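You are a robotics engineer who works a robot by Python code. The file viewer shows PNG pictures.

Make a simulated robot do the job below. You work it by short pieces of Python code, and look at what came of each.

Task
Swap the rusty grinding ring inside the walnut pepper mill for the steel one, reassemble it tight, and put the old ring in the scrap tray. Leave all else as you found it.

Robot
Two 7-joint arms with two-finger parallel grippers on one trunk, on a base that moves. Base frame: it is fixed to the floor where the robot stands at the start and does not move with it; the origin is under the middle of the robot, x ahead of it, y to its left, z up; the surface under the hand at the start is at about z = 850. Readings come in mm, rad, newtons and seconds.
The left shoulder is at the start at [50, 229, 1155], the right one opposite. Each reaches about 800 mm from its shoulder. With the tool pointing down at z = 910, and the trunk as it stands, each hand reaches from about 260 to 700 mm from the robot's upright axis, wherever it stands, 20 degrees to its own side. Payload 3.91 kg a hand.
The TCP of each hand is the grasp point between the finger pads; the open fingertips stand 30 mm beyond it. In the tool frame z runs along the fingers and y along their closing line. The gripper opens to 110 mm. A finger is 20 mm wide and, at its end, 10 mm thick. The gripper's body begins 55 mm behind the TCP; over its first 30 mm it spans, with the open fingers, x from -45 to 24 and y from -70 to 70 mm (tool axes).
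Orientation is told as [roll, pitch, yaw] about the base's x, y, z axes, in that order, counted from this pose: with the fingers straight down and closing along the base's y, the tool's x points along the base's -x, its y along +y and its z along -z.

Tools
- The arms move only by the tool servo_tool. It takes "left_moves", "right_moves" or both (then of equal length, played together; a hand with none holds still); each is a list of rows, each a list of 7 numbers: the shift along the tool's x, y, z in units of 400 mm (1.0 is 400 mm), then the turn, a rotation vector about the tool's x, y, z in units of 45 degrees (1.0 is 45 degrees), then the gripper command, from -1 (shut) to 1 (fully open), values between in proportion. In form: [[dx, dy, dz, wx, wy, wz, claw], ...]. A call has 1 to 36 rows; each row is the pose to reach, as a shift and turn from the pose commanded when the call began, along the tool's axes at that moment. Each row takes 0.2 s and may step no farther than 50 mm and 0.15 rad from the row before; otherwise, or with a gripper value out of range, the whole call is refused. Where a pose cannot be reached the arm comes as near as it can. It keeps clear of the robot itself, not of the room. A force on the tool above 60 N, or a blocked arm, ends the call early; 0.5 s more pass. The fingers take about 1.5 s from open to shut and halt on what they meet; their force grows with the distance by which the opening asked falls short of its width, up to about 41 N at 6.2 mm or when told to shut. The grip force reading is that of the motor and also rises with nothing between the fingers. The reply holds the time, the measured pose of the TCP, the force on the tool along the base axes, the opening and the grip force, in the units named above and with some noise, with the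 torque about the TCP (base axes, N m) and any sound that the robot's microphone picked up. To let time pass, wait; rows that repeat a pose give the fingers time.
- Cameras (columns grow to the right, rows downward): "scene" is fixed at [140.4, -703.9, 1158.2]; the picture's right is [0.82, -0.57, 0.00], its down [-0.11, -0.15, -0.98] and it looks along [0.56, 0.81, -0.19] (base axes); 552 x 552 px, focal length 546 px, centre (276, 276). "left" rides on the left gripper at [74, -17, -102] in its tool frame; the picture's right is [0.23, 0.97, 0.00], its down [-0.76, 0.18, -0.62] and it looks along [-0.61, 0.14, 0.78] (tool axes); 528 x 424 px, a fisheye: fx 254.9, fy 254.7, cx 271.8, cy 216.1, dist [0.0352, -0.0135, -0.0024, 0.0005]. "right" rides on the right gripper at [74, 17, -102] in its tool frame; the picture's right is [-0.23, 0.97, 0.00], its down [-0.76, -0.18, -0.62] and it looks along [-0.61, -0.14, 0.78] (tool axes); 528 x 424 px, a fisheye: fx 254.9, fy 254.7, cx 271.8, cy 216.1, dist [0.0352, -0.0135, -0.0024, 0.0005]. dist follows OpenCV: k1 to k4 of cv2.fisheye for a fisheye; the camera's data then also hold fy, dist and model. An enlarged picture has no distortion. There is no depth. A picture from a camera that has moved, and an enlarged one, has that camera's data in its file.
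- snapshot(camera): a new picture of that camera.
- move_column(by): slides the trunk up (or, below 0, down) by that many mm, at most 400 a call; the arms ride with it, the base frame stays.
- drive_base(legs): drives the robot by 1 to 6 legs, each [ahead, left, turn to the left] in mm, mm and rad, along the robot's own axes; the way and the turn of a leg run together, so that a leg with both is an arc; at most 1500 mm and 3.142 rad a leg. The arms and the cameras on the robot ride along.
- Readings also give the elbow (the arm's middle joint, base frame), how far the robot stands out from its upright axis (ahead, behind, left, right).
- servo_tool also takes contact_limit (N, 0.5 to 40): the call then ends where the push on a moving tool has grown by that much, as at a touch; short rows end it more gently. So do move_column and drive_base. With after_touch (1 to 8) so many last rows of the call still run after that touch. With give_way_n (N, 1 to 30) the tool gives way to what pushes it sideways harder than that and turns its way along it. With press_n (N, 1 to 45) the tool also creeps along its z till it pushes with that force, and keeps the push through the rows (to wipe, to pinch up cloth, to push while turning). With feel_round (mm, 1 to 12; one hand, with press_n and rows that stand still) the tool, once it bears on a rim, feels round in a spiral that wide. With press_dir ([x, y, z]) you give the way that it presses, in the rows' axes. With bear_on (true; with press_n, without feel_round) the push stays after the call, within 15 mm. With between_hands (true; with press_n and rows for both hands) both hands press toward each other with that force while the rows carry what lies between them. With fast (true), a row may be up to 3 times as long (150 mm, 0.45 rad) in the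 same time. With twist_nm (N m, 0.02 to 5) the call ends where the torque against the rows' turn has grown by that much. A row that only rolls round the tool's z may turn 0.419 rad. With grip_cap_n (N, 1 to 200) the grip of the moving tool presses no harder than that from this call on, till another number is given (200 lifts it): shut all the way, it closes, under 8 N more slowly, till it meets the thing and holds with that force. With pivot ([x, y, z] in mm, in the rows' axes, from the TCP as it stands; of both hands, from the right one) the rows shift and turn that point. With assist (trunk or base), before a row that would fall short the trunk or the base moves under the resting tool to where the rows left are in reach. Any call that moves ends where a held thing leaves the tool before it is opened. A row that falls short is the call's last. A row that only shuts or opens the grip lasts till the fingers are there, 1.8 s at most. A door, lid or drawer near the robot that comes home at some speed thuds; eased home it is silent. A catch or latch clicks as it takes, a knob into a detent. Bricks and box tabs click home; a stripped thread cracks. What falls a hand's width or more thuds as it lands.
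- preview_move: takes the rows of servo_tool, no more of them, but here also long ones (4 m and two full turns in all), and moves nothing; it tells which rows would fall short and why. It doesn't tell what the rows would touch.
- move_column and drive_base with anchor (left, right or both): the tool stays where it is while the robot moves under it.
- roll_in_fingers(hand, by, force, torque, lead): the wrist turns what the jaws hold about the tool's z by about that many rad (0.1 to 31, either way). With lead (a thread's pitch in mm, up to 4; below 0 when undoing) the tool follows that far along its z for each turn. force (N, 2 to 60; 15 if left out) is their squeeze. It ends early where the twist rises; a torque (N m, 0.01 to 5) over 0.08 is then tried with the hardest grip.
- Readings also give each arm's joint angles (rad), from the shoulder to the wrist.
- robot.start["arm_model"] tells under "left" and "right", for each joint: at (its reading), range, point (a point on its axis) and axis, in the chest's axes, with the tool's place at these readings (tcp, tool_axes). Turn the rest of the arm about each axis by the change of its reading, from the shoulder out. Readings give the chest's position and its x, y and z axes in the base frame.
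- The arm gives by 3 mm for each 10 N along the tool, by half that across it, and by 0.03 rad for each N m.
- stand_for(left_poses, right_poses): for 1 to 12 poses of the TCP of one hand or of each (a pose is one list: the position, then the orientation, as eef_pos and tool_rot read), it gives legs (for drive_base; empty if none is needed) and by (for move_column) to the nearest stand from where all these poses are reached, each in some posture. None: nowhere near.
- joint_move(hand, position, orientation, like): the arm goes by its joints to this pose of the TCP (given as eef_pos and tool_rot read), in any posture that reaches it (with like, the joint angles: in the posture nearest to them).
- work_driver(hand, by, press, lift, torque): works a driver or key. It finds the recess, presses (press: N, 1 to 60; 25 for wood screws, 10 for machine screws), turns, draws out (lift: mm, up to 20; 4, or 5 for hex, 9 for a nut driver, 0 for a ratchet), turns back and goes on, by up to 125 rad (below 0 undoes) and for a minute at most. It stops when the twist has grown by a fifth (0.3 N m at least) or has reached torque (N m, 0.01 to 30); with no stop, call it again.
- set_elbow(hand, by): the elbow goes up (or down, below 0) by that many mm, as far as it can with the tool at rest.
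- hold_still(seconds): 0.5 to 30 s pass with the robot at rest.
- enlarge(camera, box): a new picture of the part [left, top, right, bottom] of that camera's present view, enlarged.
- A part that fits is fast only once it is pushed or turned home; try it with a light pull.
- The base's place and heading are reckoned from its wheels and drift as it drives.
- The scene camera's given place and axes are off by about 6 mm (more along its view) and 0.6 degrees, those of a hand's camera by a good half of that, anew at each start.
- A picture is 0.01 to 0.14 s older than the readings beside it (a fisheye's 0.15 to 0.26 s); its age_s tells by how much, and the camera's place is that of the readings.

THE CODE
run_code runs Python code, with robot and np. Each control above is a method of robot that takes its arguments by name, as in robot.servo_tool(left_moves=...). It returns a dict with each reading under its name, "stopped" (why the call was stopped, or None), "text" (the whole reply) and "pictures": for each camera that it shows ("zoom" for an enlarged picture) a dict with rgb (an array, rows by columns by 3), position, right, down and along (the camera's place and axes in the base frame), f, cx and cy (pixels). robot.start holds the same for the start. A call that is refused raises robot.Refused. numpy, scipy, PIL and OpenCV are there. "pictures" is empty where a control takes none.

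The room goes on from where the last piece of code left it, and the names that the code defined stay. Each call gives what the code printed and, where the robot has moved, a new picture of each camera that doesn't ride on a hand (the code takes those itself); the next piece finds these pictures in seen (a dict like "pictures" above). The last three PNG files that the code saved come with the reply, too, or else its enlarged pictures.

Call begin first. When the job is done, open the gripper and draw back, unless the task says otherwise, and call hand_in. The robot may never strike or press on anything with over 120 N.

Request:
begin()

```text
The code runs in /workdir/runs/start0.
time: 0.0
left_eef_pos: [352.0, 223.3, 1122.8]
left_tool_rot: [0.0, -0.001, 0.001]
left_ft_force: [0.3, -0.5, -0.4]
left_torque: [0.02, -0.02, 0.01]
left_gripper_width: 109.7
left_grasp_force: 0.0
left_joint angles: [-0.553, 2.239, 0.927, 2.094, 2.175, -1.496, 0.97]
left_elbow: [168.6, 461.4, 1320.2]
right_eef_pos: [461.5, -137.5, 1117.2]
right_tool_rot: [0.002, -0.002, -0.003]
right_ft_force: [-0.1, 0.4, -0.2]
right_torque: [0.02, -0.01, 0.03]
right_gripper_width: 110.0
right_grasp_force: 0.0
right_joint angles: [1.827, 0.586, -1.436, 1.632, -1.333, 1.829, -2.051]
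right_elbow: [307.3, -386.7, 1225.4]
trunk travel left (down, up): [-375.0, 128.0]
robot x, y, heading: [3.0, 1.1, 0.0]
stands out: [506.0, 295.0, 533.0, 449.0]
chest position: [-0.2, -1.3, 1155.2]
chest axes: [[1.0, 0.0, 0.0], [0.0, 1.0, 0.0], [0.0, 0.0, 1.0]]
at 0 s; pictures: scene
```

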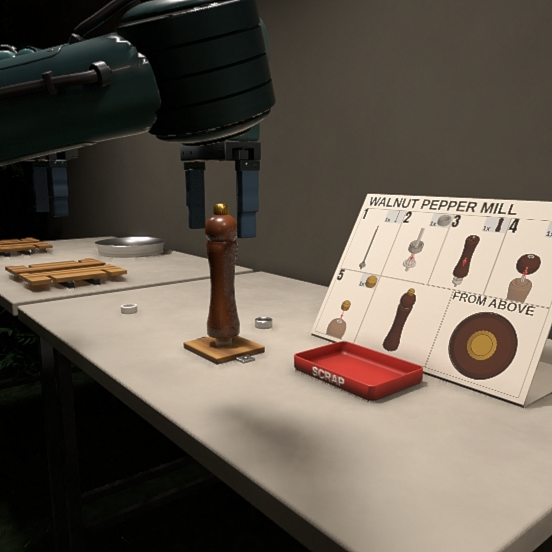

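```python
from PIL import Image
import numpy as np
def save(p,name):
    Image.fromarray(np.asarray(p['rgb']).astype(np.uint8)).save(name)
r=robot.enlarge(camera='scene',box=[305,180,552,427]); save(r['pictures']['zoom'],'card.png'); print(r['text'])
r=robot.enlarge(camera='scene',box=[110,190,300,380]); save(r['pictures']['zoom'],'mill.png')
r=robot.snapshot(camera='right'); save(r['pictures']['right'],'r.png'); print(r['text'])
print(robot.start.keys())
print(robot.start['arm_model'])
```

```text
2.23 times; it has an f, cx and cy of its own
taken
dict_keys(['stopped', 'text', 'time', 'left_eef_pos', 'left_tool_rot', 'left_ft_force', 'left_torque', 'left_gripper_width', 'left_grasp_force', 'left_joint angles', 'left_elbow', 'right_eef_pos', 'right_tool_rot', 'right_ft_force', 'right_torque', 'right_gripper_width', 'right_grasp_force', 'right_joint angles', 'right_elbow', 'trunk travel left (down, up)', 'robot x, y, heading', 'stands out', 'chest position', 'chest axes', 'pictures', 'arm_model'])
{'left': {'at': [-0.55379, 2.23996, 0.92729, 2.09492, 2.17398, -1.49505, 0.97093], 'range': [[-1.15192, 2.96706], [-0.40143, 2.56563], [-2.56563, 2.56563], [0.03491, 2.51327], [-2.86234, 2.86234], [-2.00713, 2.00713], [-3.00197, 3.00197]], 'point': [[50.0, 164.6, 0.0], [50.0, 229.0, 0.0], [80.3, 301.9, 49.1], [167.9, 462.2, 167.9], [236.1, 391.9, 172.0], [351.2, 224.2, 156.7], [351.3, 224.2, 101.7]], 'axis': [[0.0, -1.0, 0.0], [0.8506, 0.0, -0.5259], [-0.3262, -0.7843, -0.5276], [0.433, 0.3722, -0.821], [-0.5642, 0.8222, 0.0751], [-0.8246, -0.5657, -0.0005], [-0.0007, 0.0002, 1.0]], 'slides': [False, False, False, False, False, False, False], 'tcp': [351.4, 224.1, -33.3], 'tool_axes': [[-1.0, -0.0014, -0.0007], [-0.0014, 1.0, -0.0002], [0.0007, -0.0002, -1.0]]}, 'right': {'at':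 [1.82701, 0.58661, -1.43588, 1.63136, -1.33413, 1.82841, -2.05024], 'range': [[-1.15192, 2.96706], [-0.40143, 2.56563], [-2.56563, 2.56563], [0.03491, 2.51327], [-2.86234, 2.86234], [-2.00713, 2.00713], [-3.00197, 3.00197]], 'point': [[50.0, -164.6, 0.0], [50.0, -229.0, 0.0], [124.9, -280.5, 19.6], [309.7, -384.1, 70.8], [369.3, -311.8, 99.9], [460.4, -137.0, 152.1], [460.5, -136.9, 97.1]], 'axis': [[0.0, -1.0, 0.0], [0.2534, 0.0, -0.9674], [0.8056, -0.5535, 0.211], [-0.3232, -0.1121, 0.9397], [0.4468, 0.8573, 0.2559], [-0.8867, 0.4623, -0.0004], [0.0009, 0.0009, -1.0]], 'slides': [False, False, False, False, False, False, False], 'tcp': [460.6, -136.8, -37.9], 'tool_axes': [[-1.0, 0.0012, -0.0009], [0.0012, 1.0, 0.0009], [0.0009, 0.0009, -1.0]]}}
at 0 s; pictures: card.png, mill.png, r.png
```

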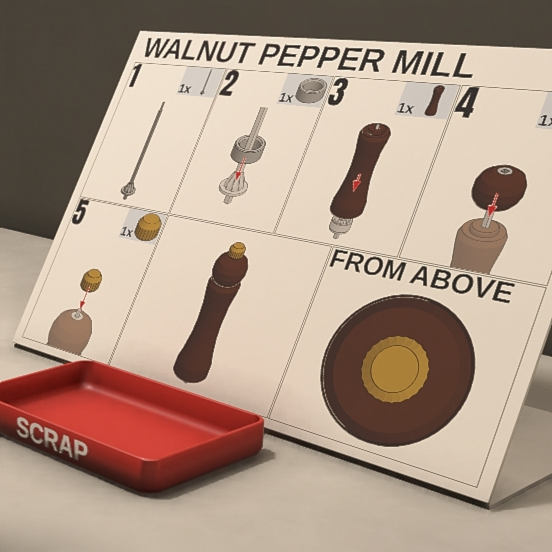

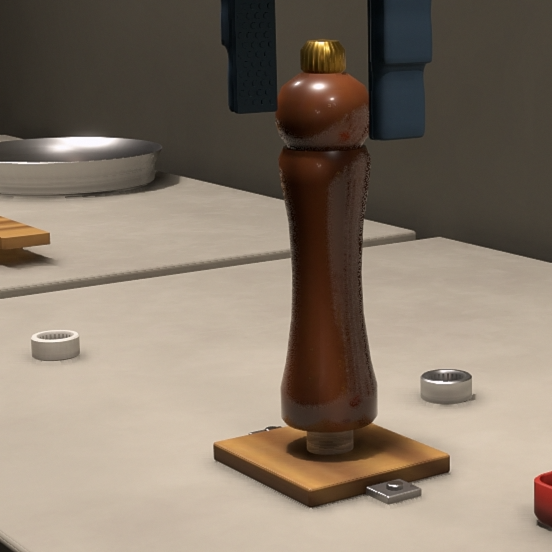

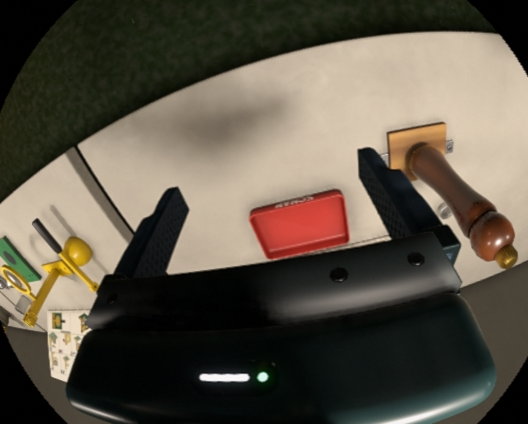

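```python
r=robot.enlarge(camera='scene',box=[350,200,460,310]); save(r['pictures']['zoom'],'card.png'); 
r=robot.enlarge(camera='scene',box=[442,200,552,310]); save(r['pictures']['zoom'],'card2.png')
r=robot.snapshot(camera='left'); save(r['pictures']['left'],'l.png'); 
print({k:v for k,v in r['pictures']['left'].items() if k!='rgb'})
print({k:v for k,v in robot.start['pictures']['scene'].items() if k!='rgb'})
```

```text
{'position': array([ 277.6,  206.1, 1221.7]), 'right': array([-0.2301,  0.9732, -0.0014]), 'down': array([0.7606, 0.1808, 0.6235]), 'along': array([ 0.6071,  0.1423, -0.7817]), 'f': 254.9, 'cx': 271.8, 'cy': 216.1, 'fy': 254.7, 'dist': array([ 0.0352, -0.0135, -0.0024,  0.0005]), 'model': 'fisheye', 'age_s': 0.187}
{'position': array([ 140.4, -703.9, 1158.2]), 'right': array([ 0.8214, -0.5703,  0.    ]), 'down': array([-0.1063, -0.1531, -0.9825]), 'along': array([ 0.5603,  0.807 , -0.1864]), 'f': 545.7, 'cx': 276.0, 'cy': 276.0, 'age_s': 0.023}
at 0 s; pictures: card.png, card2.png, l.png
```

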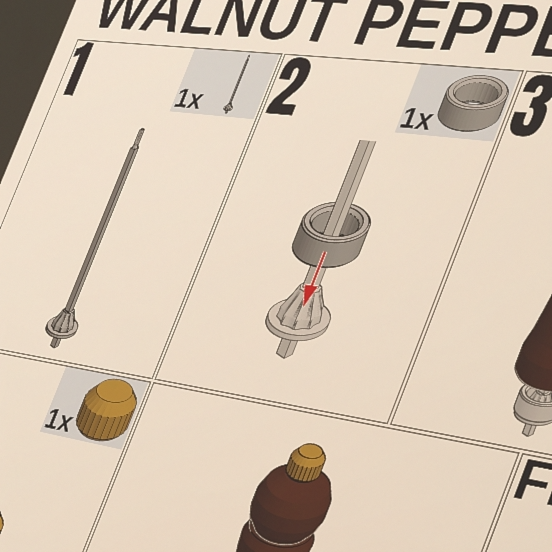

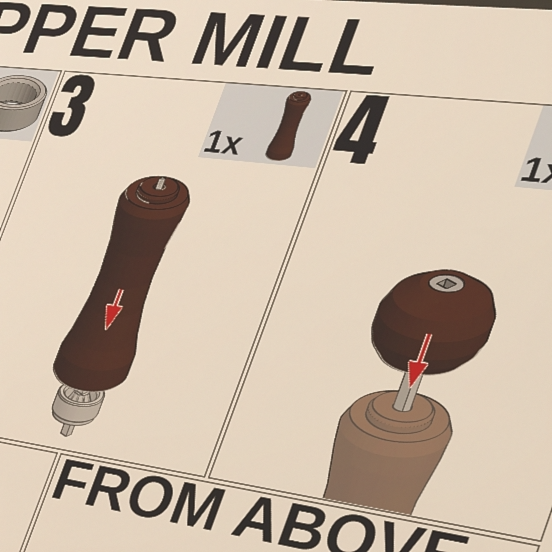

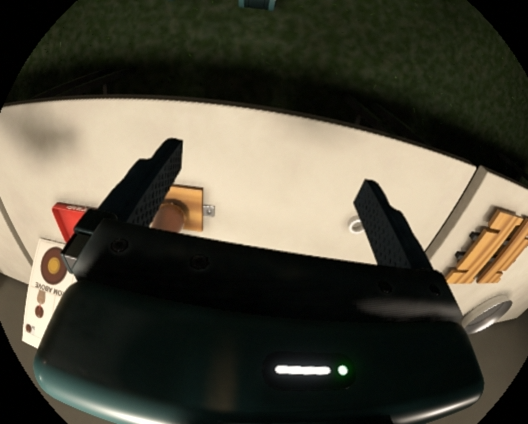

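```python
r=robot.enlarge(camera='scene',box=[180,290,280,390]); save(r['pictures']['zoom'],'a.png'); 
r=robot.enlarge(camera='scene',box=[175,190,267,282]); save(r['pictures']['zoom'],'b.png')
r=robot.enlarge(camera='scene',box=[320,260,430,370]); save(r['pictures']['zoom'],'c.png')
```

```text
at 0 s; pictures: a.png, b.png, c.png
```

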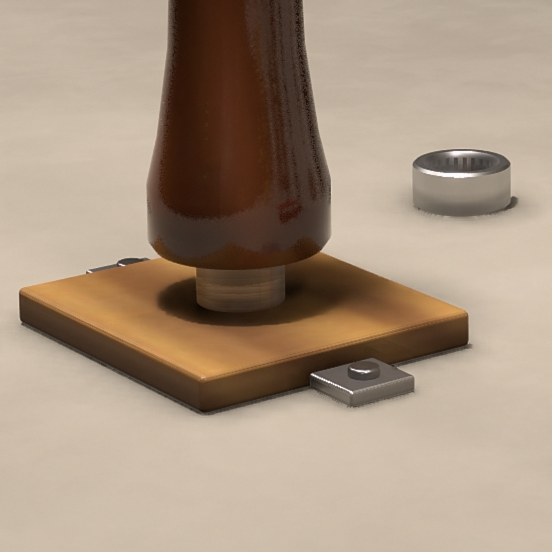

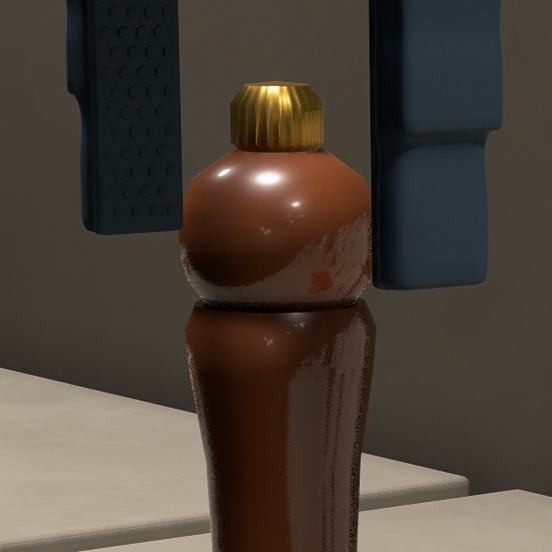

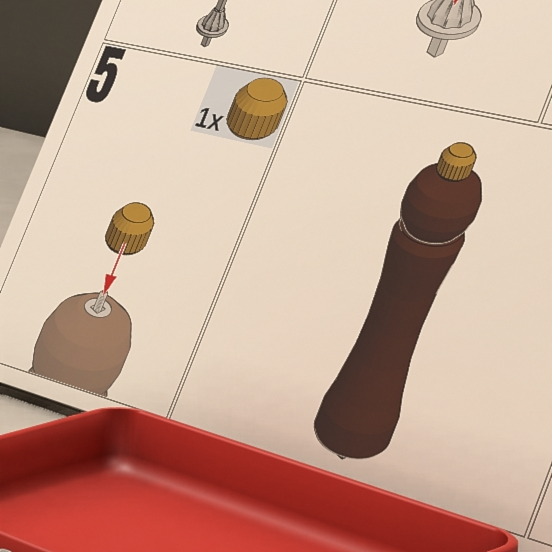

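```python
import cv2
from scipy.spatial.transform import Rotation as Rot
def ray(p,u,v):
    if p.get('model')=='fisheye':
        x=(u-p['cx'])/p['f']; y=(v-p['cy'])/p['fy']
        td=np.hypot(x,y); k=p['dist']; t=td
        for i in range(20):
            t=td/(1+k[0]*t**2+k[1]*t**4+k[2]*t**6+k[3]*t**8)
        s=np.sin(t)/max(td,1e-9)
        d=np.array([x*s,y*s,np.cos(t)])
    else:
        d=np.array([(u-p['cx'])/p['f'],(v-p['cy'])/p.get('fy',p['f']),1.0])
    w=d[0]*np.array(p['right'])+d[1]*np.array(p['down'])+d[2]*np.array(p['along'])
    return np.array(p['position'],float),w/np.linalg.norm(w)
def onz(p,u,v,z):
    o,d=ray(p,u,v); return o+d*(z-o[2])/d[2]
def proj(p,P):
    q=np.array(P,float)-p['position']; x,y,z=q@p['right'],q@p['down'],q@p['along']
    if p.get('model')=='fisheye':
        r=np.hypot(x,y); t=np.arctan2(r,z); k=p['dist']; td=t*(1+k[0]*t**2+k[1]*t**4+k[2]*t**6+k[3]*t**8)
        return np.array([p['cx']+p['f']*td*x/max(r,1e-9),p['cy']+p['fy']*td*y/max(r,1e-9)])
    return np.array([p['cx']+p['f']*x/z,p['cy']+p.get('fy',p['f'])*y/z])
def tri(rays):
    A=np.zeros((3,3));b=np.zeros(3)
    for o,d in rays:
        M=np.eye(3)-np.outer(d,d);A+=M;b+=M@o
    P=np.linalg.solve(A,b)
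    return P,[float(np.linalg.norm((np.eye(3)-np.outer(d,d))@(P-o))) for o,d in rays]
np.set_printoptions(precision=2,suppress=True)
S=robot.start['pictures']['scene']
pr=robot.snapshot(camera='right')['pictures']['right']; pl=robot.snapshot(camera='left')['pictures']['left']
print('nut',tri([ray(S,221,209),ray(pr,507,257)]))
print('white',tri([ray(S,129,307),ray(pl,357,226)]), onz(S,129,312,850))
print('steel',tri([ray(S,263.5,321),ray(pr,445,211)]), onz(S,263.5,327,850))
print('stand', onz(S,223.5,344,862), onz(S,216.8,364.5,850),onz(S,184,348.5,850),onz(S,264.7,352.3,850))
print('tray',onz(S,294,356,870),onz(S,340,342,870),onz(S,423,368,870),onz(S,376,388,870))
print('card',onz(S,311,336,850),onz(S,525,406,850))
print('table edge',onz(S,13,310,850),onz(S,340,551,850),onz(S,255,272,850))
```

```text
nut (array([ 574.51,   71.72, 1102.58]), [3.6779463682753226, 3.6779463682750957])
white (array([537.86, 432.76, 868.9 ]), [0.16753750124379652, 0.16753750124370975]) [547.73 462.24 850.  ]
steel (array([711.19, 152.56, 876.52]), [5.514047171226873, 5.514047171226581]) [729.22 188.67 850.  ]
stand [589.29 104.42 862.  ] [545.06  48.5  850.  ] [536.86 154.58 850.  ] [643.41  55.15 850.  ]
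tray [639.12 -36.03 870.  ] [748.26 -22.56 870.  ] [ 765.56 -190.14  870.  ] [ 652.12 -205.5   870.  ]
card [769.82  84.94 850.  ] [ 807.28 -329.84  850.  ]
table edge [336.81 630.79 850.  ] [ 413.12 -404.09  850.  ] [1051.03  723.72  850.  ]
at 0 s; pictures: none, as the robot has not moved
```

```python
R0=np.diag([-1.,1,-1])
def RM(rpy): return Rot.from_euler('xyz',rpy).as_matrix()@R0
def RPY(R): return Rot.from_matrix(R@R0.T).as_euler('xyz')
last=dict(robot.start)
grip={'left':1.0,'right':1.0}
def upd(r):
    global last
    for k,v in r.items():
        if k not in('pictures',): last[k]=v
    return r
def pose(h): return np.array(last[h+'_eef_pos'],float),RM(last[h+'_tool_rot'])
def show(h,r=None):
    r=r or last
    print(h,'t',r.get('time'),'pos',r[h+'_eef_pos'],'rot',r[h+'_tool_rot'],'F',r[h+'_ft_force'],'T',r[h+'_torque'],'w',r[h+'_gripper_width'],'g',r[h+'_grasp_force'],'stop',r.get('stopped'))
def G(w): return float(np.clip(w/55.-1,-1,1))
def row(p0,Rr0,p,R,g):
    d=Rr0.T@(np.array(p,float)-p0)/400; w=Rot.from_matrix(Rr0.T@R).as_rotvec()/(np.pi/4)
    return [*map(float,d),*map(float,w),float(g)]
def path(h,P,R=None,g=None,step=30,astep=0.12,start=None):
    p0,Rr0=start or pose(h)
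    if R is None: R=Rr0
    if g is None: g=grip[h]
    P=np.array(P,float); rv=Rot.from_matrix(Rr0.T@R).as_rotvec()
    n=int(max(1,np.ceil(np.linalg.norm(P-p0)/step),np.ceil(np.linalg.norm(rv)/astep)))
    return [row(p0,Rr0,p0+(P-p0)*i/n,Rr0@Rot.from_rotvec(rv*i/n).as_matrix(),g) for i in range(1,n+1)]
def ori(tilt,yaw,spin=0):
    # tilt (deg) of the fingers from straight down toward heading yaw (deg); spin about the tool's z
    return Rot.from_euler('z',yaw,degrees=True).as_matrix()@Rot.from_euler('y',-tilt,degrees=True).as_matrix()@R0@Rot.from_euler('z',spin,degrees=True).as_matrix()
def P6(P,R): return [*map(float,P),*map(float,RPY(R))]
for name,ps in dict(nut=[P6([580,80,1130],ori(0,0)),P6([580,80,1200],ori(0,0))],
   ring=[P6([705,160,880],ori(42,0))],ring2=[P6([565,80,905],ori(42,0)),P6([565,80,1160],ori(42,0))],
   tray=[P6([685,-110,890],ori(42,-25))],body=[P6([580,80,1000],ori(70,-20)),P6([580,80,1250],ori(70,-20))]).items():
    r=robot.stand_for(left_poses=ps); print(name,'L',r['text'])
for name,ps in dict(body=[P6([580,80,1000],ori(90,45)),P6([580,80,1250],ori(90,45))],tray=[P6([685,-110,890],ori(42,0))],ring=[P6([705,160,880],ori(42,25))]).items():
    r=robot.stand_for(right_poses=ps); print(name,'R',r['text'])
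```

```text
nut L legs: [[150.0, 0.0, 0.0]]
by: 0.0
ring L legs: [[75.0, 0.0, 0.0]]
by: 0.0
ring2 L legs: []
by: 0.0
tray L legs: [[150.0, 0.0, 0.0]]
by: 0.0
body L legs: []
by: 0.0
code5:37: UserWarning: Gimbal lock detected. Setting third angle to zero since it is not possible to uniquely determine all angles.
  for name,ps in dict(body=[P6([580,80,1000],ori(90,45)),P6([580,80,1250],ori(90,45))],tray=[P6([685,-110,890],ori(42,0))],ring=[P6([705,160,880],ori(42,25))]).items():
body R legs: []
by: 0.0
tray R legs: [[75.0, 0.0, 0.0]]
by: 0.0
ring R legs: [[150.0, 75.0, 0.0]]
by: 0.0
at 0 s; pictures: scene
```

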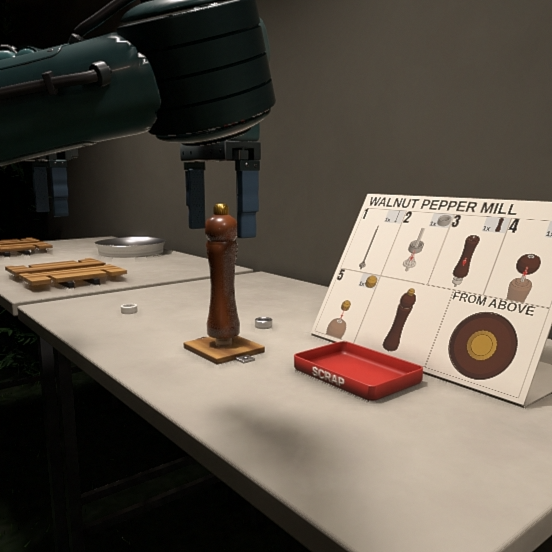

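```python
r=upd(robot.move_column(by=90)); print(r['text'])
pl2=robot.snapshot(camera='left')['pictures']['left']; pr2=robot.snapshot(camera='right')['pictures']['right']
def up(p,name,k=2,gamma=1.0):
    a=np.asarray(p['rgb']).astype(float)/255
    a=(a**gamma*255).astype(np.uint8)
    Image.fromarray(a).resize((a.shape[1]*k,a.shape[0]*k),Image.LANCZOS).save(name)
up(pl2,'l.png',2,0.6);up(pr2,'r.png',2,0.6)
print(onz(pl,258,8,100),onz(pl,258,8,0), onz(pl,258,103,850),onz(pl,100,96,850))
```

```text
time: 1.7
left_eef_pos: [351.7, 224.4, 1211.5]
left_tool_rot: [0.0, -0.001, 0.001]
left_ft_force: [0.3, -0.3, -0.2]
left_torque: [0.01, -0.01, 0.01]
left_gripper_width: 109.7
left_grasp_force: 0.0
left_joint angles: [-0.552, 2.241, 0.925, 2.094, 2.175, -1.494, 0.969]
left_elbow: [166.8, 462.7, 1413.0]
right_eef_pos: [460.1, -136.2, 1206.7]
right_tool_rot: [0.0, 0.0, -0.003]
right_ft_force: [-0.3, 0.2, 0.2]
right_torque: [-0.01, -0.04, 0.04]
right_gripper_width: 110.0
right_grasp_force: 0.1
right_joint angles: [1.829, 0.586, -1.436, 1.63, -1.332, 1.829, -2.051]
right_elbow: [309.3, -381.5, 1312.7]
trunk travel left (down, up): [-465.0, 38.0]
robot x, y, heading: [3.0, 1.1, 0.0]
stands out: [507.0, 295.0, 533.0, 449.0]
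chest position: [-0.1, 0.2, 1243.2]
chest axes: [[1.0, 0.0, -0.0003], [0.0, 1.0, -0.0001], [0.0003, 0.0001, 1.0]]
[146.46 117.82 100.  ] [134.77 109.95   0.  ] [367.65 206.35 850.  ] [389.45 -52.09 850.  ]
at 2 s; pictures: scene, l.png, r.png
```

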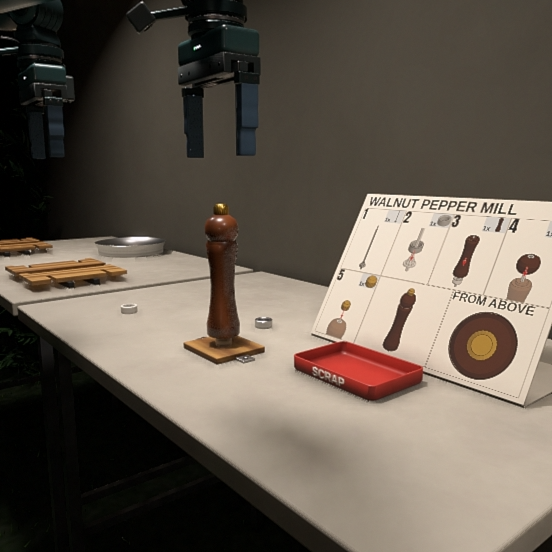

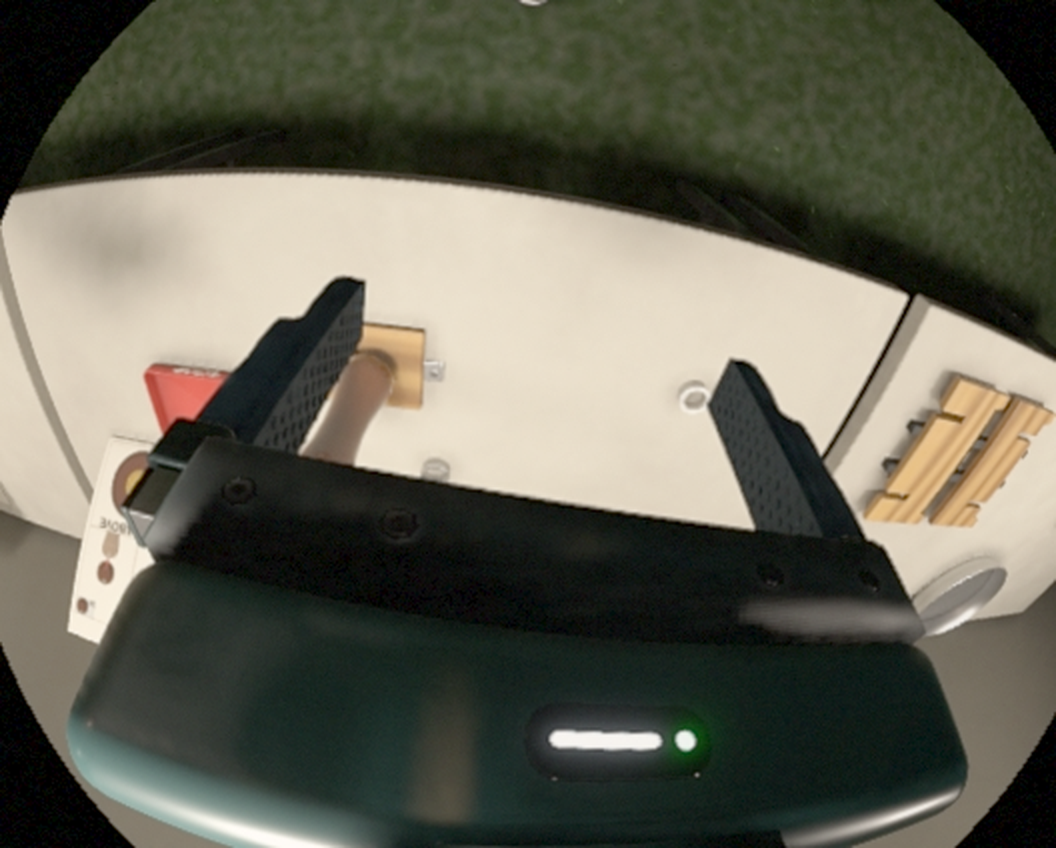

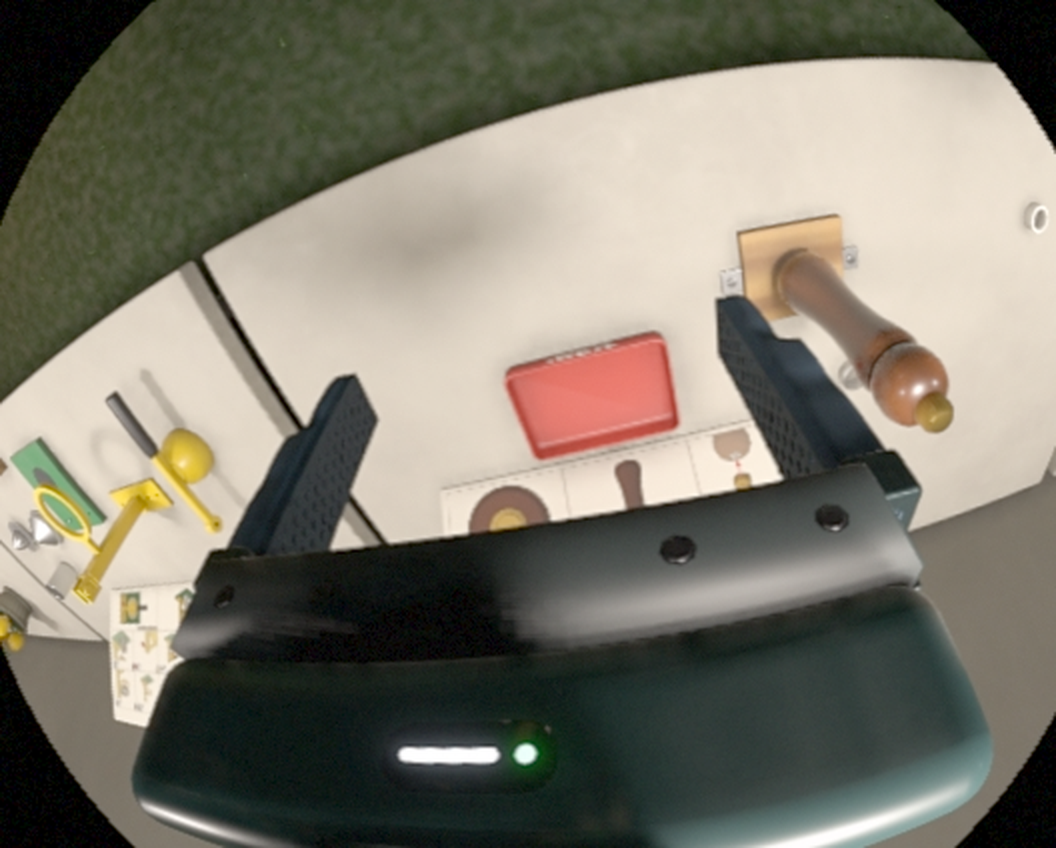

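```python
r=upd(robot.drive_base(legs=[[130,0,0]],contact_limit=15)); print(r['text'])
pl3=robot.snapshot(camera='left')['pictures']['left']; pr3=robot.snapshot(camera='right')['pictures']['right']
up(pl3,'l.png',2,0.8);up(pr3,'r.png',2,0.8)
```

```text
time: 4.7
left_eef_pos: [482.7, 225.1, 1211.5]
left_tool_rot: [0.0, -0.001, 0.003]
left_ft_force: [0.3, 0.6, -0.5]
left_torque: [-0.06, 0.02, 0.01]
left_gripper_width: 109.7
left_grasp_force: 0.1
left_joint angles: [-0.552, 2.241, 0.927, 2.093, 2.176, -1.496, 0.969]
left_elbow: [301.1, 461.6, 1412.7]
right_eef_pos: [593.8, -136.6, 1207.7]
right_tool_rot: [0.002, 0.001, 0.002]
right_ft_force: [-0.8, -0.1, -0.4]
right_torque: [-0.02, -0.01, 0.01]
right_gripper_width: 110.0
right_grasp_force: 0.0
right_joint angles: [1.829, 0.585, -1.436, 1.63, -1.332, 1.829, -2.051]
right_elbow: [442.6, -382.9, 1314.1]
trunk travel left (down, up): [-464.0, 39.0]
robot x, y, heading: [131.6, 1.0, 0.003]
stands out: [507.0, 295.0, 533.0, 448.0]
chest position: [132.8, -0.5, 1242.4]
chest axes: [[1.0, 0.0024, -0.0004], [-0.0024, 1.0, 0.0], [0.0004, 0.0, 1.0]]
at 5 s; pictures: scene, l.png, r.png
```

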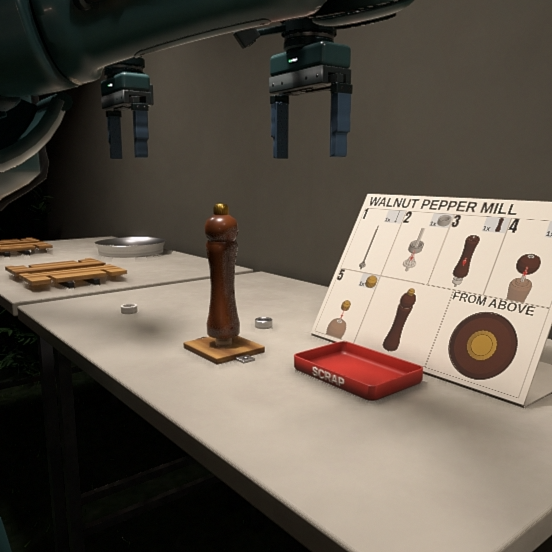

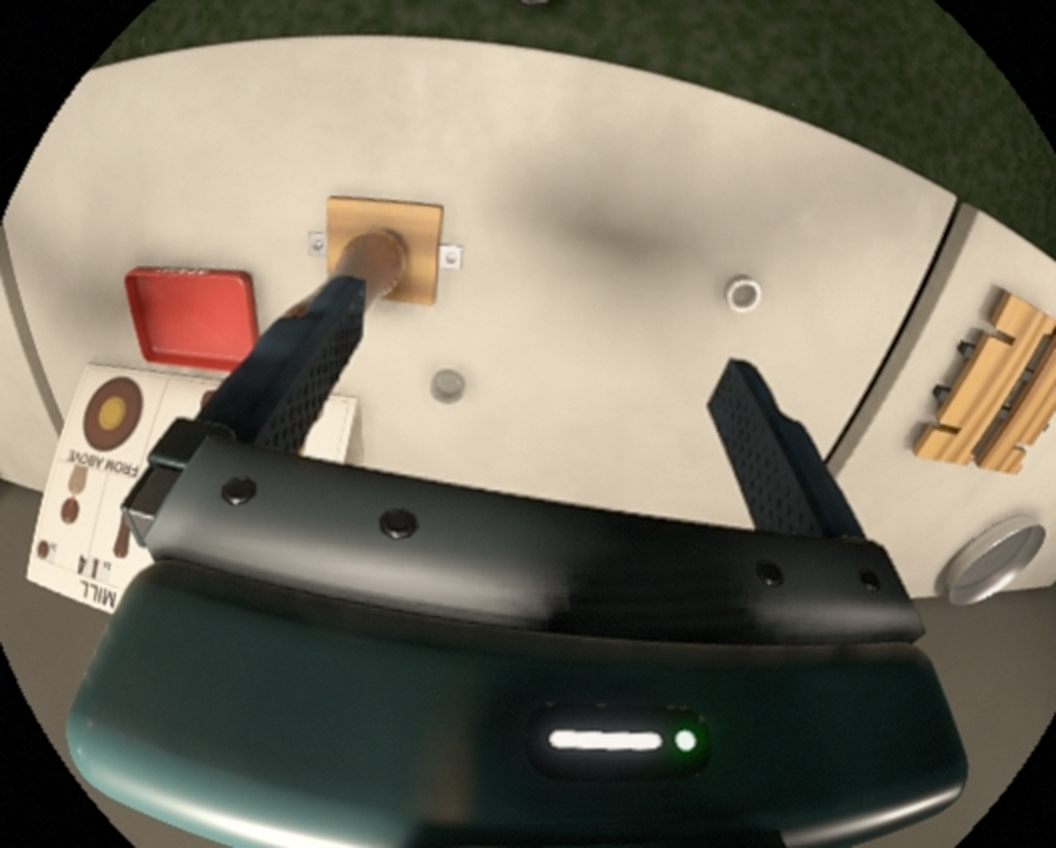

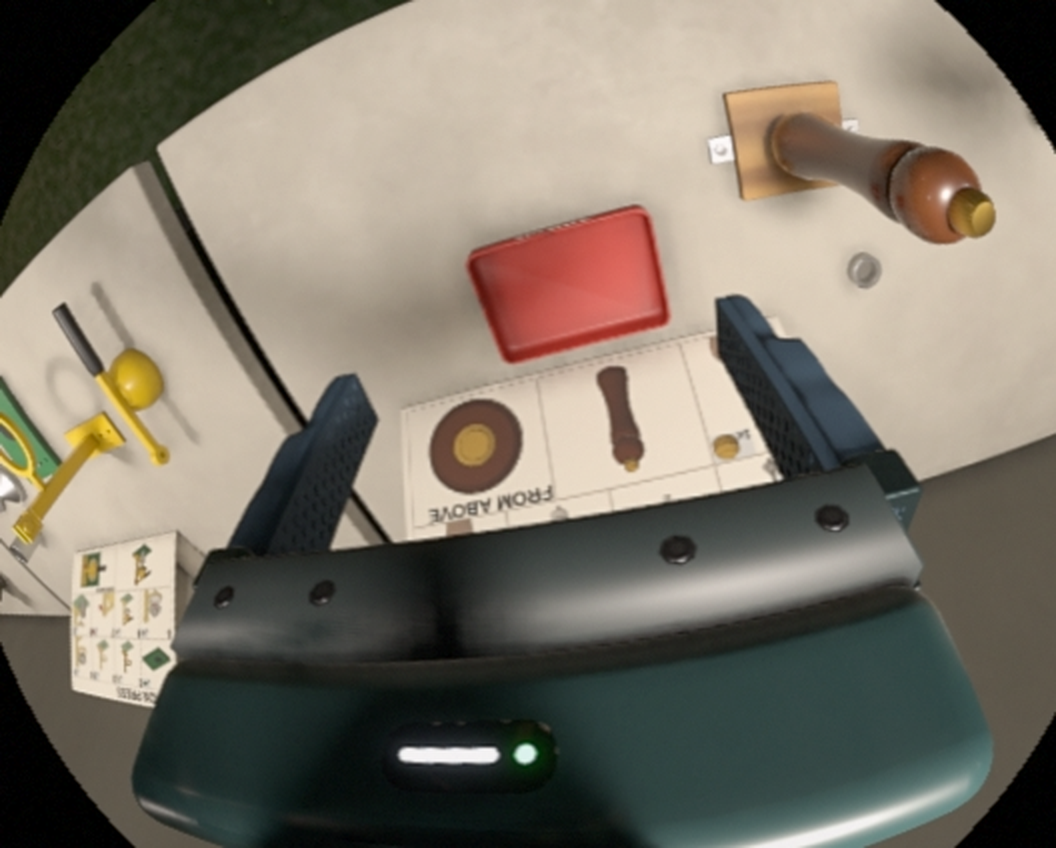

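```python
def servo(h,rows,quiet=False,**kw):
    r=upd(robot.servo_tool(**{h+'_moves':rows},**kw))
    grip[h]=rows[-1][6]
    if not quiet: show(h,r)
    if r.get('stopped') or 'short' in r['text'] or 'sound' in r['text'] or 'heard' in r['text']:
        print('  >>',[l for l in r['text'].split('\n') if not l.startswith(('left_','right_','trunk travel','robot x','stands out','chest','time'))])
    return r
def prev(h,rows):
    return robot.preview_move(**{h+'_moves':rows})['text']
def go(h,P,R=None,g=None,step=30,astep=0.12,**kw):
    rows=path(h,P,R,g,step,astep)
    assert len(rows)<=36,len(rows)
    return servo(h,rows,**kw)
def rel(h,d,step=10,g=None,hold=0,**kw):
    p0,R=pose(h); d=np.array(d,float); g=grip[h] if g is None else g
    n=int(max(1,np.ceil(np.linalg.norm(d)/step)))
    rows=[[*map(float,R.T@d*i/n/400),0,0,0,g] for i in range(1,n+1)]
    rows+= [rows[-1]]*hold
    return servo(h,rows,**kw)
def snap(h,name=None,k=2,gamma=0.9):
    p=robot.snapshot(camera=h)['pictures'][h]
    if name: up(p,name,k,gamma)
    return p
def zoom(cam,P,half,name=None,base=None):
    p=base or (S if cam=='scene' else robot.snapshot(camera=cam)['pictures'][cam])
    u,v=proj(p,P); H,W=p['rgb'].shape[:2]
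    u=np.clip(u,half,W-half); v=np.clip(v,half,H-half)
    z=robot.enlarge(camera=cam,box=[int(round(u-half)),int(round(v-half)),int(round(u-half))+2*half,int(round(v-half))+2*half])['pictures']['zoom']
    if name: save(z,name)
    return z
go('right',[520,-300,1207],ori(0,0))
print(prev('left',path('left',[580,80,1190],ori(0,0))))
go('left',[580,80,1190],ori(0,0))
robot.hold_still(seconds=0.5)
A1=snap('left','l.png'); Z1=zoom('left',[578,78,1105],50,'z.png')
print({k:v for k,v in Z1.items() if k!='rgb'},Z1['rgb'].shape)
```

```text
right t 6.4 pos [518.1, -297.6, 1207.4] rot [0.004, -0.001, 0.002] F [-0.6, 0.3, -0.6] T [0.02, 0.0, -0.01] w 110.0 g 0.0 stop None
left hand would fall short: row 5, 6 (row 5: joint 1, 2 at its end (1 is at the shoulder); short by 13.0 mm and 0.0 rad; another posture of the arm reaches the last pose; with assist the robot looks for a place from which the rows are in reach)
left t 7.9 pos [557.4, 112.8, 1195.7] rot [-0.002, -0.003, 0.003] F [0.3, -0.1, 0.2] T [-0.01, -0.01, -0.01] w 109.7 g 0.1 stop None
  >> ['left hand out of reach, approached as far as the arm can: row 5 (row 5: joint 1, 2 at its end (1 is at the shoulder); short by 11.0 mm and 0.0 rad)', "left joints allow a turn about the tool's z of: [4.189, -1.745]"]
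{'position': array([ 483.9,   94.4, 1295.2]), 'right': array([-0.23,  0.97, -0.  ]), 'down': array([0.76, 0.18, 0.62]), 'along': array([ 0.61,  0.14, -0.78]), 'f': 1194.8, 'cx': 503.3, 'cy': 579.9, 'age_s': 0.192} (528, 528, 3)
at 8 s; pictures: scene, l.png, z.png
```

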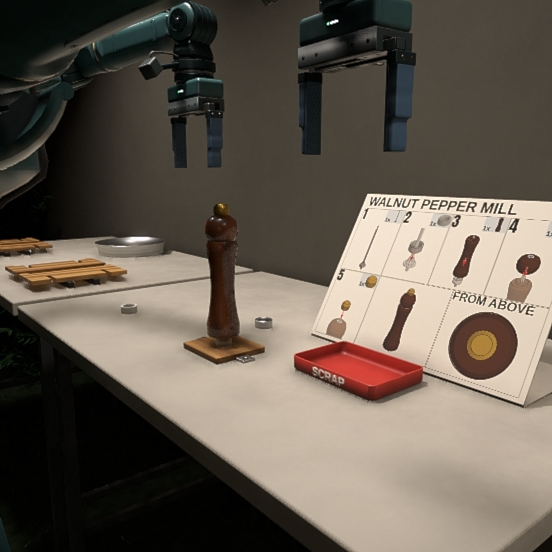

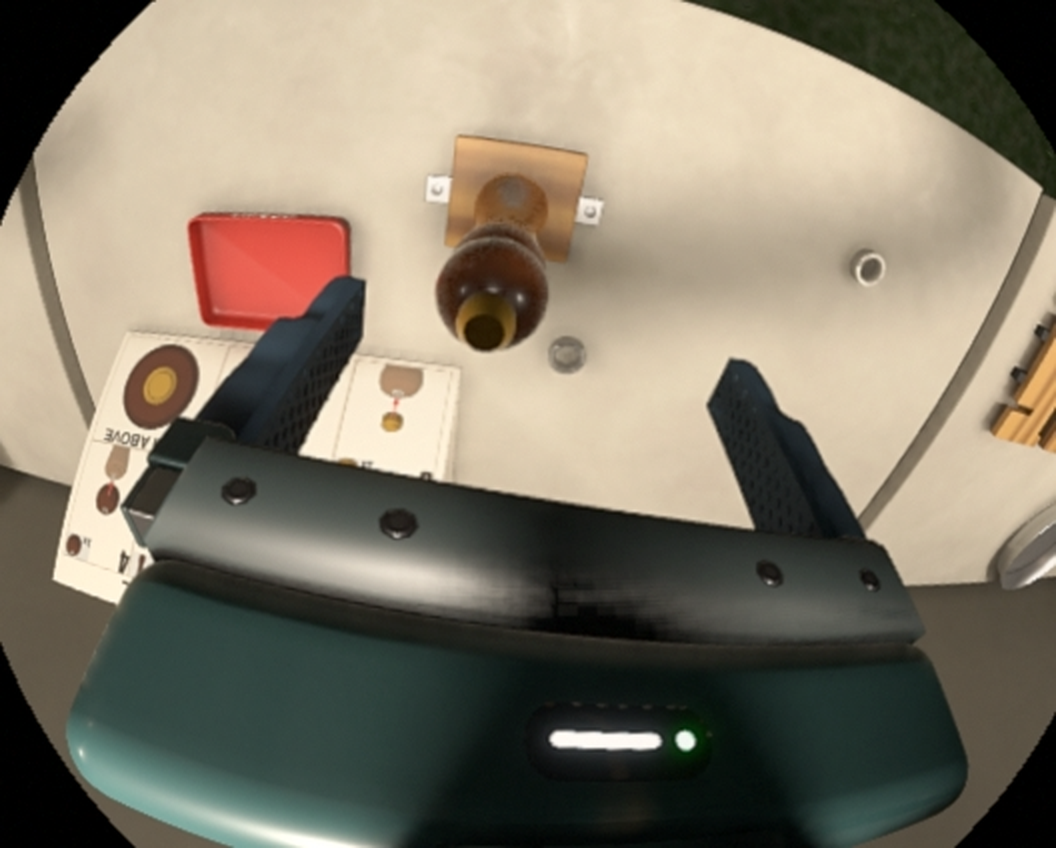

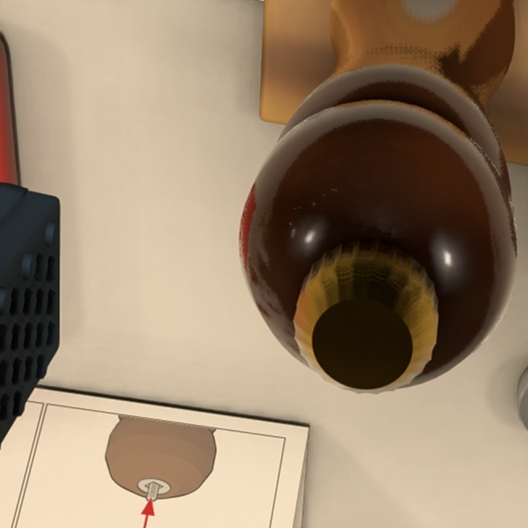

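```python
AM=robot.start['arm_model']
def fk(h,q,pts=False):
    m=AM[h]; R=np.eye(3); t=np.zeros(3); PP=[]
    for i in range(7):
        a=np.array(m['axis'][i]);a=a/np.linalg.norm(a); p=np.array(m['point'][i])
        PP.append(R@p+t)
        Ri=Rot.from_rotvec(a*(q[i]-m['at'][i])).as_matrix()
        t=R@(p-Ri@p)+t; R=R@Ri
    P=R@np.array(m['tcp'])+t; Rt=R@np.array(m['tool_axes']).T
    return (P,Rt,np.array(PP)) if pts else (P,Rt)
def chest(): return np.array(last['chest position'],float),np.array(last['chest axes'],float).T
c,C=chest()
for h in('left','right'):
    P,R=fk(h,last[h+'_joint angles']); print(h,c+C@P,RPY(C@R),last[h+'_eef_pos'],last[h+'_joint angles'])
from scipy.optimize import least_squares
def ik(h,P,R,q0,cz=None,wmid=0.3):
    c,C=chest(); 
    if cz is not None: c=np.array([c[0],c[1],cz])
    rg=np.array(AM[h]['range']); mid=rg.mean(1); hw=(rg[:,1]-rg[:,0])/2
    Pt=C.T@(np.array(P,float)-c); Rt=C.T@R
    def f(q):
        p,r=fk(h,q); return np.r_[(p-Pt),200*Rot.from_matrix(Rt.T@r).as_rotvec(),wmid*((q-mid)/hw)**3]
    s=least_squares(f,np.clip(q0,rg[:,0]+.01,rg[:,1]-.01),bounds=(rg[:,0],rg[:,1]))
    e=np.linalg.norm(s.fun[:6]); marg=np.min(np.minimum(s.x-rg[:,0],rg[:,1]-s.x))
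    el=c+C@fk(h,s.x,True)[2][3]
    return s.x,round(e,1),round(marg,2),el
q0=np.array([1.827, 0.586, 1.436, 1.632, 1.333, 1.829, 2.051])
print(fk('left',q0))
rng=np.random.default_rng(0)
def allik(h,P,R,n=12,cz=None):
    rg=np.array(AM[h]['range']); out=[]
    for i in range(n):
        s=ik(h,P,R,rng.uniform(rg[:,0],rg[:,1]),cz)
        if s[1]<1 and not any(np.linalg.norm(s[0]-o[0])<0.4 for o in out): out.append(s)
    return out
for s in allik('left',[580,80,1130],ori(0,0)): print(s)
```

```text
left [ 557.74  111.33 1195.7 ] [-0. -0.  0.] [557.4, 112.8, 1195.7] [-1.162, 2.562, 1.504, 1.768, 1.936, -1.656, 1.194]
right [ 518.05 -298.89 1207.09] [0. 0. 0.] [518.1, -297.7, 1207.1] [1.911, 1.14, -1.471, 1.953, -1.274, 1.892, -2.271]
(array([ 148.75,  621.56, -119.61]), array([[-0.43, -0.89,  0.15],
       [-0.89,  0.39, -0.23],
       [ 0.15, -0.23, -0.96]]))
(array([ 1.92,  0.47, -1.78,  1.7 , -1.27,  1.49, -1.95]), np.float64(0.0), np.float64(0.52), array([ 450.9 ,  350.87, 1338.81]))
(array([ 1.88,  0.47, -1.73,  1.7 ,  1.84, -1.52,  1.2 ]), np.float64(0.0), np.float64(0.49), array([ 453.18,  352.49, 1329.55]))
at 8 s; pictures: none, as the robot has not moved
```

```python
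go('left',[470,330,1230],ori(0,0))
print(last['left_joint angles'],last['left_elbow'])
s=ik('left',[480,330,1230],ori(0,0),np.array([1.88,0.9,-1.6,1.9,1.84,-1.52,1.2])); print(s)
qa=np.array(last['left_joint angles']); c,C=chest()
for t in np.linspace(0,1,9):
    P,R,PP=fk('left',qa+(s[0]-qa)*t,True); print(c+C@P,c+C@PP[3],R[:,2])
```

```text
left t 10.4 pos [469.1, 331.0, 1229.9] rot [-0.004, -0.003, 0.002] F [0.1, -0.3, 0.7] T [-0.01, 0.0, -0.01] w 109.7 g 0.1 stop None
[-0.613, 1.878, 1.105, 2.046, 2.025, -1.847, 0.778] [252.1, 519.2, 1326.9]
(array([ 2.22,  1.26, -1.7 ,  2.01,  1.97, -1.92,  0.81]), np.float64(0.0), np.float64(0.09), array([ 273.59,  519.15, 1310.3 ]))
[ 469.04  331.38 1230.86] [ 252.46  520.03 1329.47] [ 0. -0. -1.]
[ 455.61  366.32 1232.01] [ 216.97  528.58 1321.49] [ 0.02 -0.02 -1.  ]
[ 445.03  387.4  1224.44] [ 194.45  535.01 1300.44] [ 0.03 -0.08 -1.  ]
[ 442.07  392.69 1212.46] [ 188.7   538.83 1274.69] [ 0.03 -0.16 -0.99]
[ 447.38  383.95 1202.23] [ 199.18  539.81 1253.29] [ 0.02 -0.22 -0.98]
[ 457.74  366.15 1198.4 ] [ 221.11  537.95 1243.85] [ 0.01 -0.24 -0.97]
[ 468.65  346.36 1202.4 ] [ 246.67  533.55 1250.8 ] [-0.01 -0.21 -0.98]
[ 476.69  332.16 1213.31] [ 266.87  527.08 1274.29] [-0.01 -0.13 -0.99]
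[ 480.  330. 1230.] [ 273.59  519.15 1310.3 ] [ 0.  0. -1.]
at 10 s; pictures: scene
```

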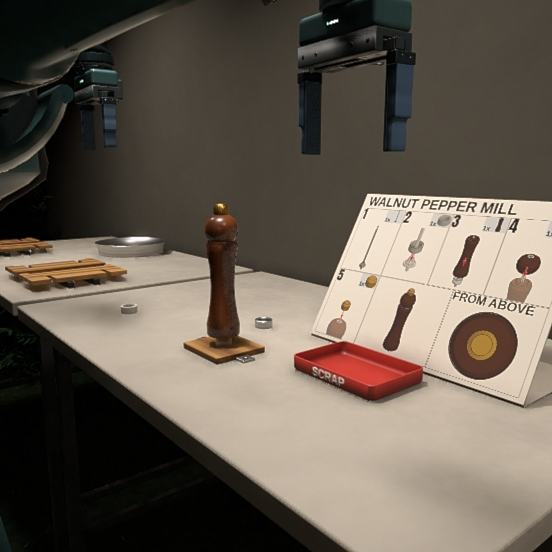

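```python
r=upd(robot.joint_move(hand='left',position=[480,330,1230],orientation=[0,0,0],like=[float(x) for x in s[0]])); print(r['text'])
print(prev('left',path('left',[580,80,1180],ori(0,0))))
print(onz(Z1,363,343,1110))
```

```text
time: 15.9
left_eef_pos: [479.4, 329.1, 1230.4]
left_tool_rot: [-0.004, -0.003, 0.003]
left_ft_force: [0.1, -0.4, -0.3]
left_torque: [0.02, 0.02, 0.01]
left_gripper_width: 109.7
left_grasp_force: 0.1
left_joint angles: [2.115, 1.269, -1.588, 2.018, 1.953, -1.943, 0.82]
left_elbow: [274.5, 518.1, 1304.4]
right_eef_pos: [518.4, -297.8, 1207.1]
right_tool_rot: [0.002, 0.001, 0.002]
right_ft_force: [0.0, -0.4, 0.0]
right_torque: [-0.01, 0.0, 0.0]
right_gripper_width: 110.0
right_grasp_force: 0.0
right_joint angles: [1.892, 1.14, -1.445, 1.953, -1.279, 1.899, -2.269]
right_elbow: [323.3, -502.0, 1294.2]
trunk travel left (down, up): [-464.0, 39.0]
robot x, y, heading: [131.3, 1.0, 0.003]
stands out: [433.0, 295.0, 582.0, 567.0]
chest position: [131.9, -1.3, 1246.9]
chest axes: [[1.0, 0.0024, 0.0001], [-0.0024, 1.0, 0.0002], [-0.0001, -0.0002, 1.0]]
every row is in reach
[ 582.88   92.92 1110.  ]
at 16 s; pictures: scene
```

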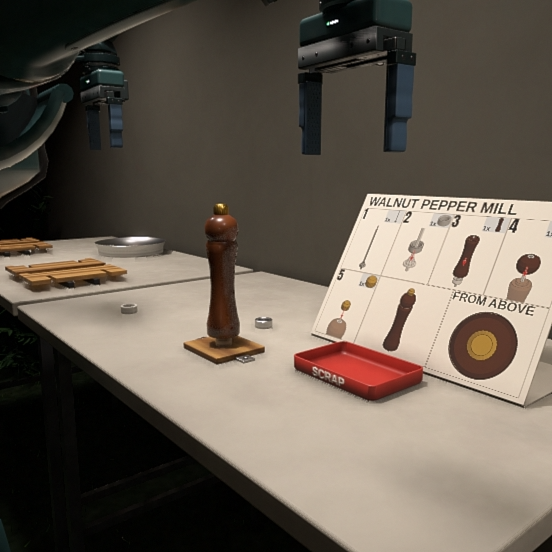

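```python
def settle(t=0.5): return upd(robot.hold_still(seconds=t))
V={}
for yaw in (0,-80,80):
    R=ori(0,yaw)
    go('left',[582,92,1170],R,astep=0.13); settle(0.6); show('left')
    print(last['left_joint angles'])
    V[yaw]=(zoom('left',[582,92,1105],44,f'z{yaw}.png'),pose('left'),snap('left'))
```

```text
left t 18.2 pos [582.7, 90.7, 1165.9] rot [0.0, 0.005, -0.004] F [0.2, 0.1, 0.2] T [-0.01, -0.01, 0.05] w 109.7 g 0.1 stop None
left t 18.8 pos [580.4, 91.8, 1166.1] rot [-0.002, 0.003, -0.004] F [0.2, 0.1, -0.1] T [0.02, 0.02, 0.0] w 109.7 g 0.0 stop None
[1.937, 0.494, -1.691, 1.674, 1.901, -1.595, 1.159]
left t 21.3 pos [581.5, 94.0, 1171.7] rot [0.002, 0.004, -1.397] F [0.0, -0.8, 0.1] T [-0.02, -0.01, 0.0] w 109.7 g 0.1 stop None
left t 21.9 pos [581.5, 93.8, 1171.8] rot [0.003, 0.006, -1.393] F [0.2, -0.1, 1.0] T [0.02, 0.0, 0.0] w 109.7 g 0.2 stop None
[1.847, 0.497, -1.56, 1.669, 1.824, -1.691, -0.208]
left t 26.7 pos [583.4, 91.2, 1170.5] rot [0.002, -0.004, 1.395] F [-0.4, 0.2, 0.1] T [-0.03, 0.02, -0.02] w 109.7 g 0.0 stop None
left t 27.3 pos [583.6, 91.2, 1170.3] rot [0.002, -0.001, 1.393] F [0.1, 0.8, -0.1] T [-0.02, -0.03, -0.02] w 109.7 g 0.0 stop None
[2.049, 0.468, -1.831, 1.66, 1.991, -1.51, 2.513]
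at 27 s; pictures: scene, z0.png, z-80.png, z80.png
```

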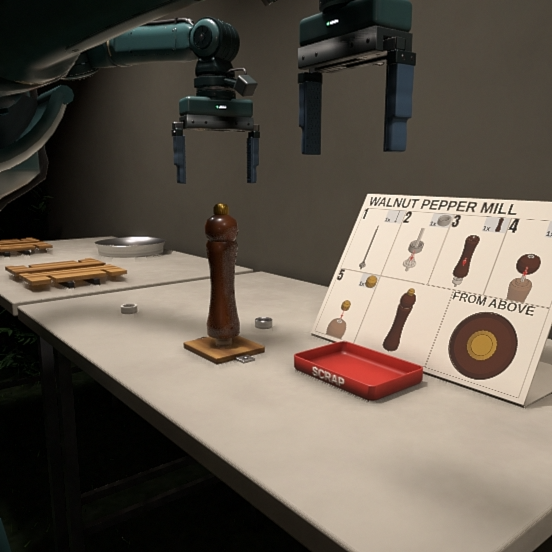

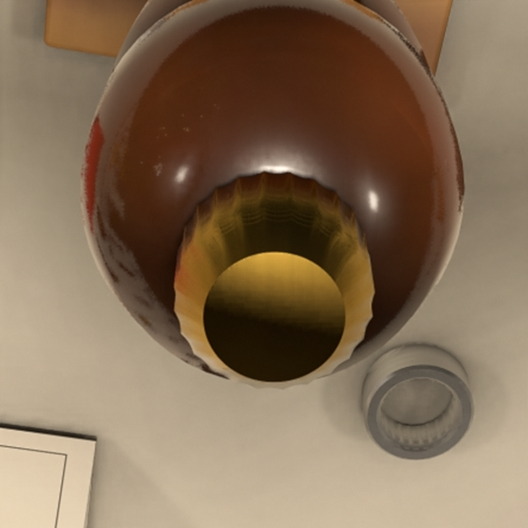

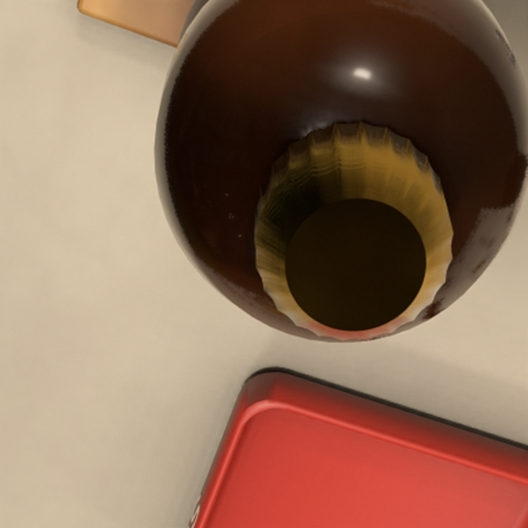

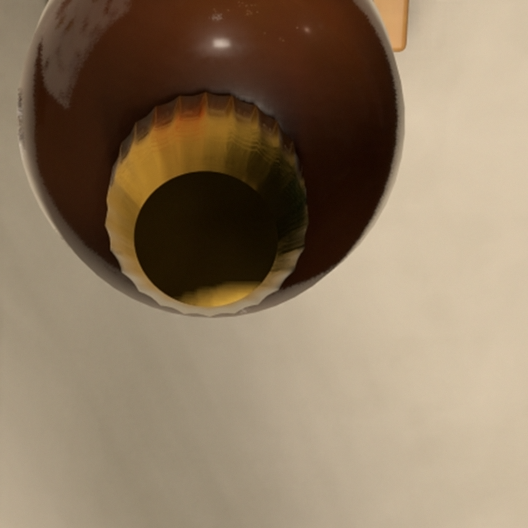

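```python
obs=[(V[0][0],274.5,316.5),(V[-80][0],355.5,264),(V[80][0],205.5,239.5),(Z1,363,343)]
P,e=tri([ray(*o) for o in obs]); print(P,e)
P,e=tri([ray(*o) for o in obs[:3]]); print(P,e)
for z in (1105,1110,1115):
    print(z,[onz(*o,z)[:2] for o in obs])
# top diameter
print(np.linalg.norm(onz(V[0][0],204,316,P[2])-onz(V[0][0],345,316,P[2])), np.linalg.norm(onz(V[0][0],175,290,P[2]-5)-onz(V[0][0],374,290,P[2]-5)))
ZS=robot.enlarge(camera='scene',box=[140,195,310,365])['pictures']['zoom']; up(ZS,'s.png',2)
print(proj(S,P))
```

```text
[ 591.58   93.8  1094.48] [1.6751551016139625, 2.382535298337863, 2.4181041937769954, 1.0663877198882152]
[ 591.67   94.17 1094.58] [1.294186449549035, 2.237511260350188, 2.6899366715666]
1105 [array([586.75,  94.23]), array([591.57,  98.07]), array([589.36,  87.85]), array([585.55,  92.88])]
1110 [array([584.33,  93.63]), array([590.42,  99.98]), array([589.32,  85.61]), array([582.88,  92.92])]
1115 [array([581.91,  93.04]), array([589.27, 101.89]), array([589.29,  83.38]), array([580.21,  92.96])]
18.724472831438526 26.858237340542416
[225.28 211.36]
at 27 s; pictures: s.png
```

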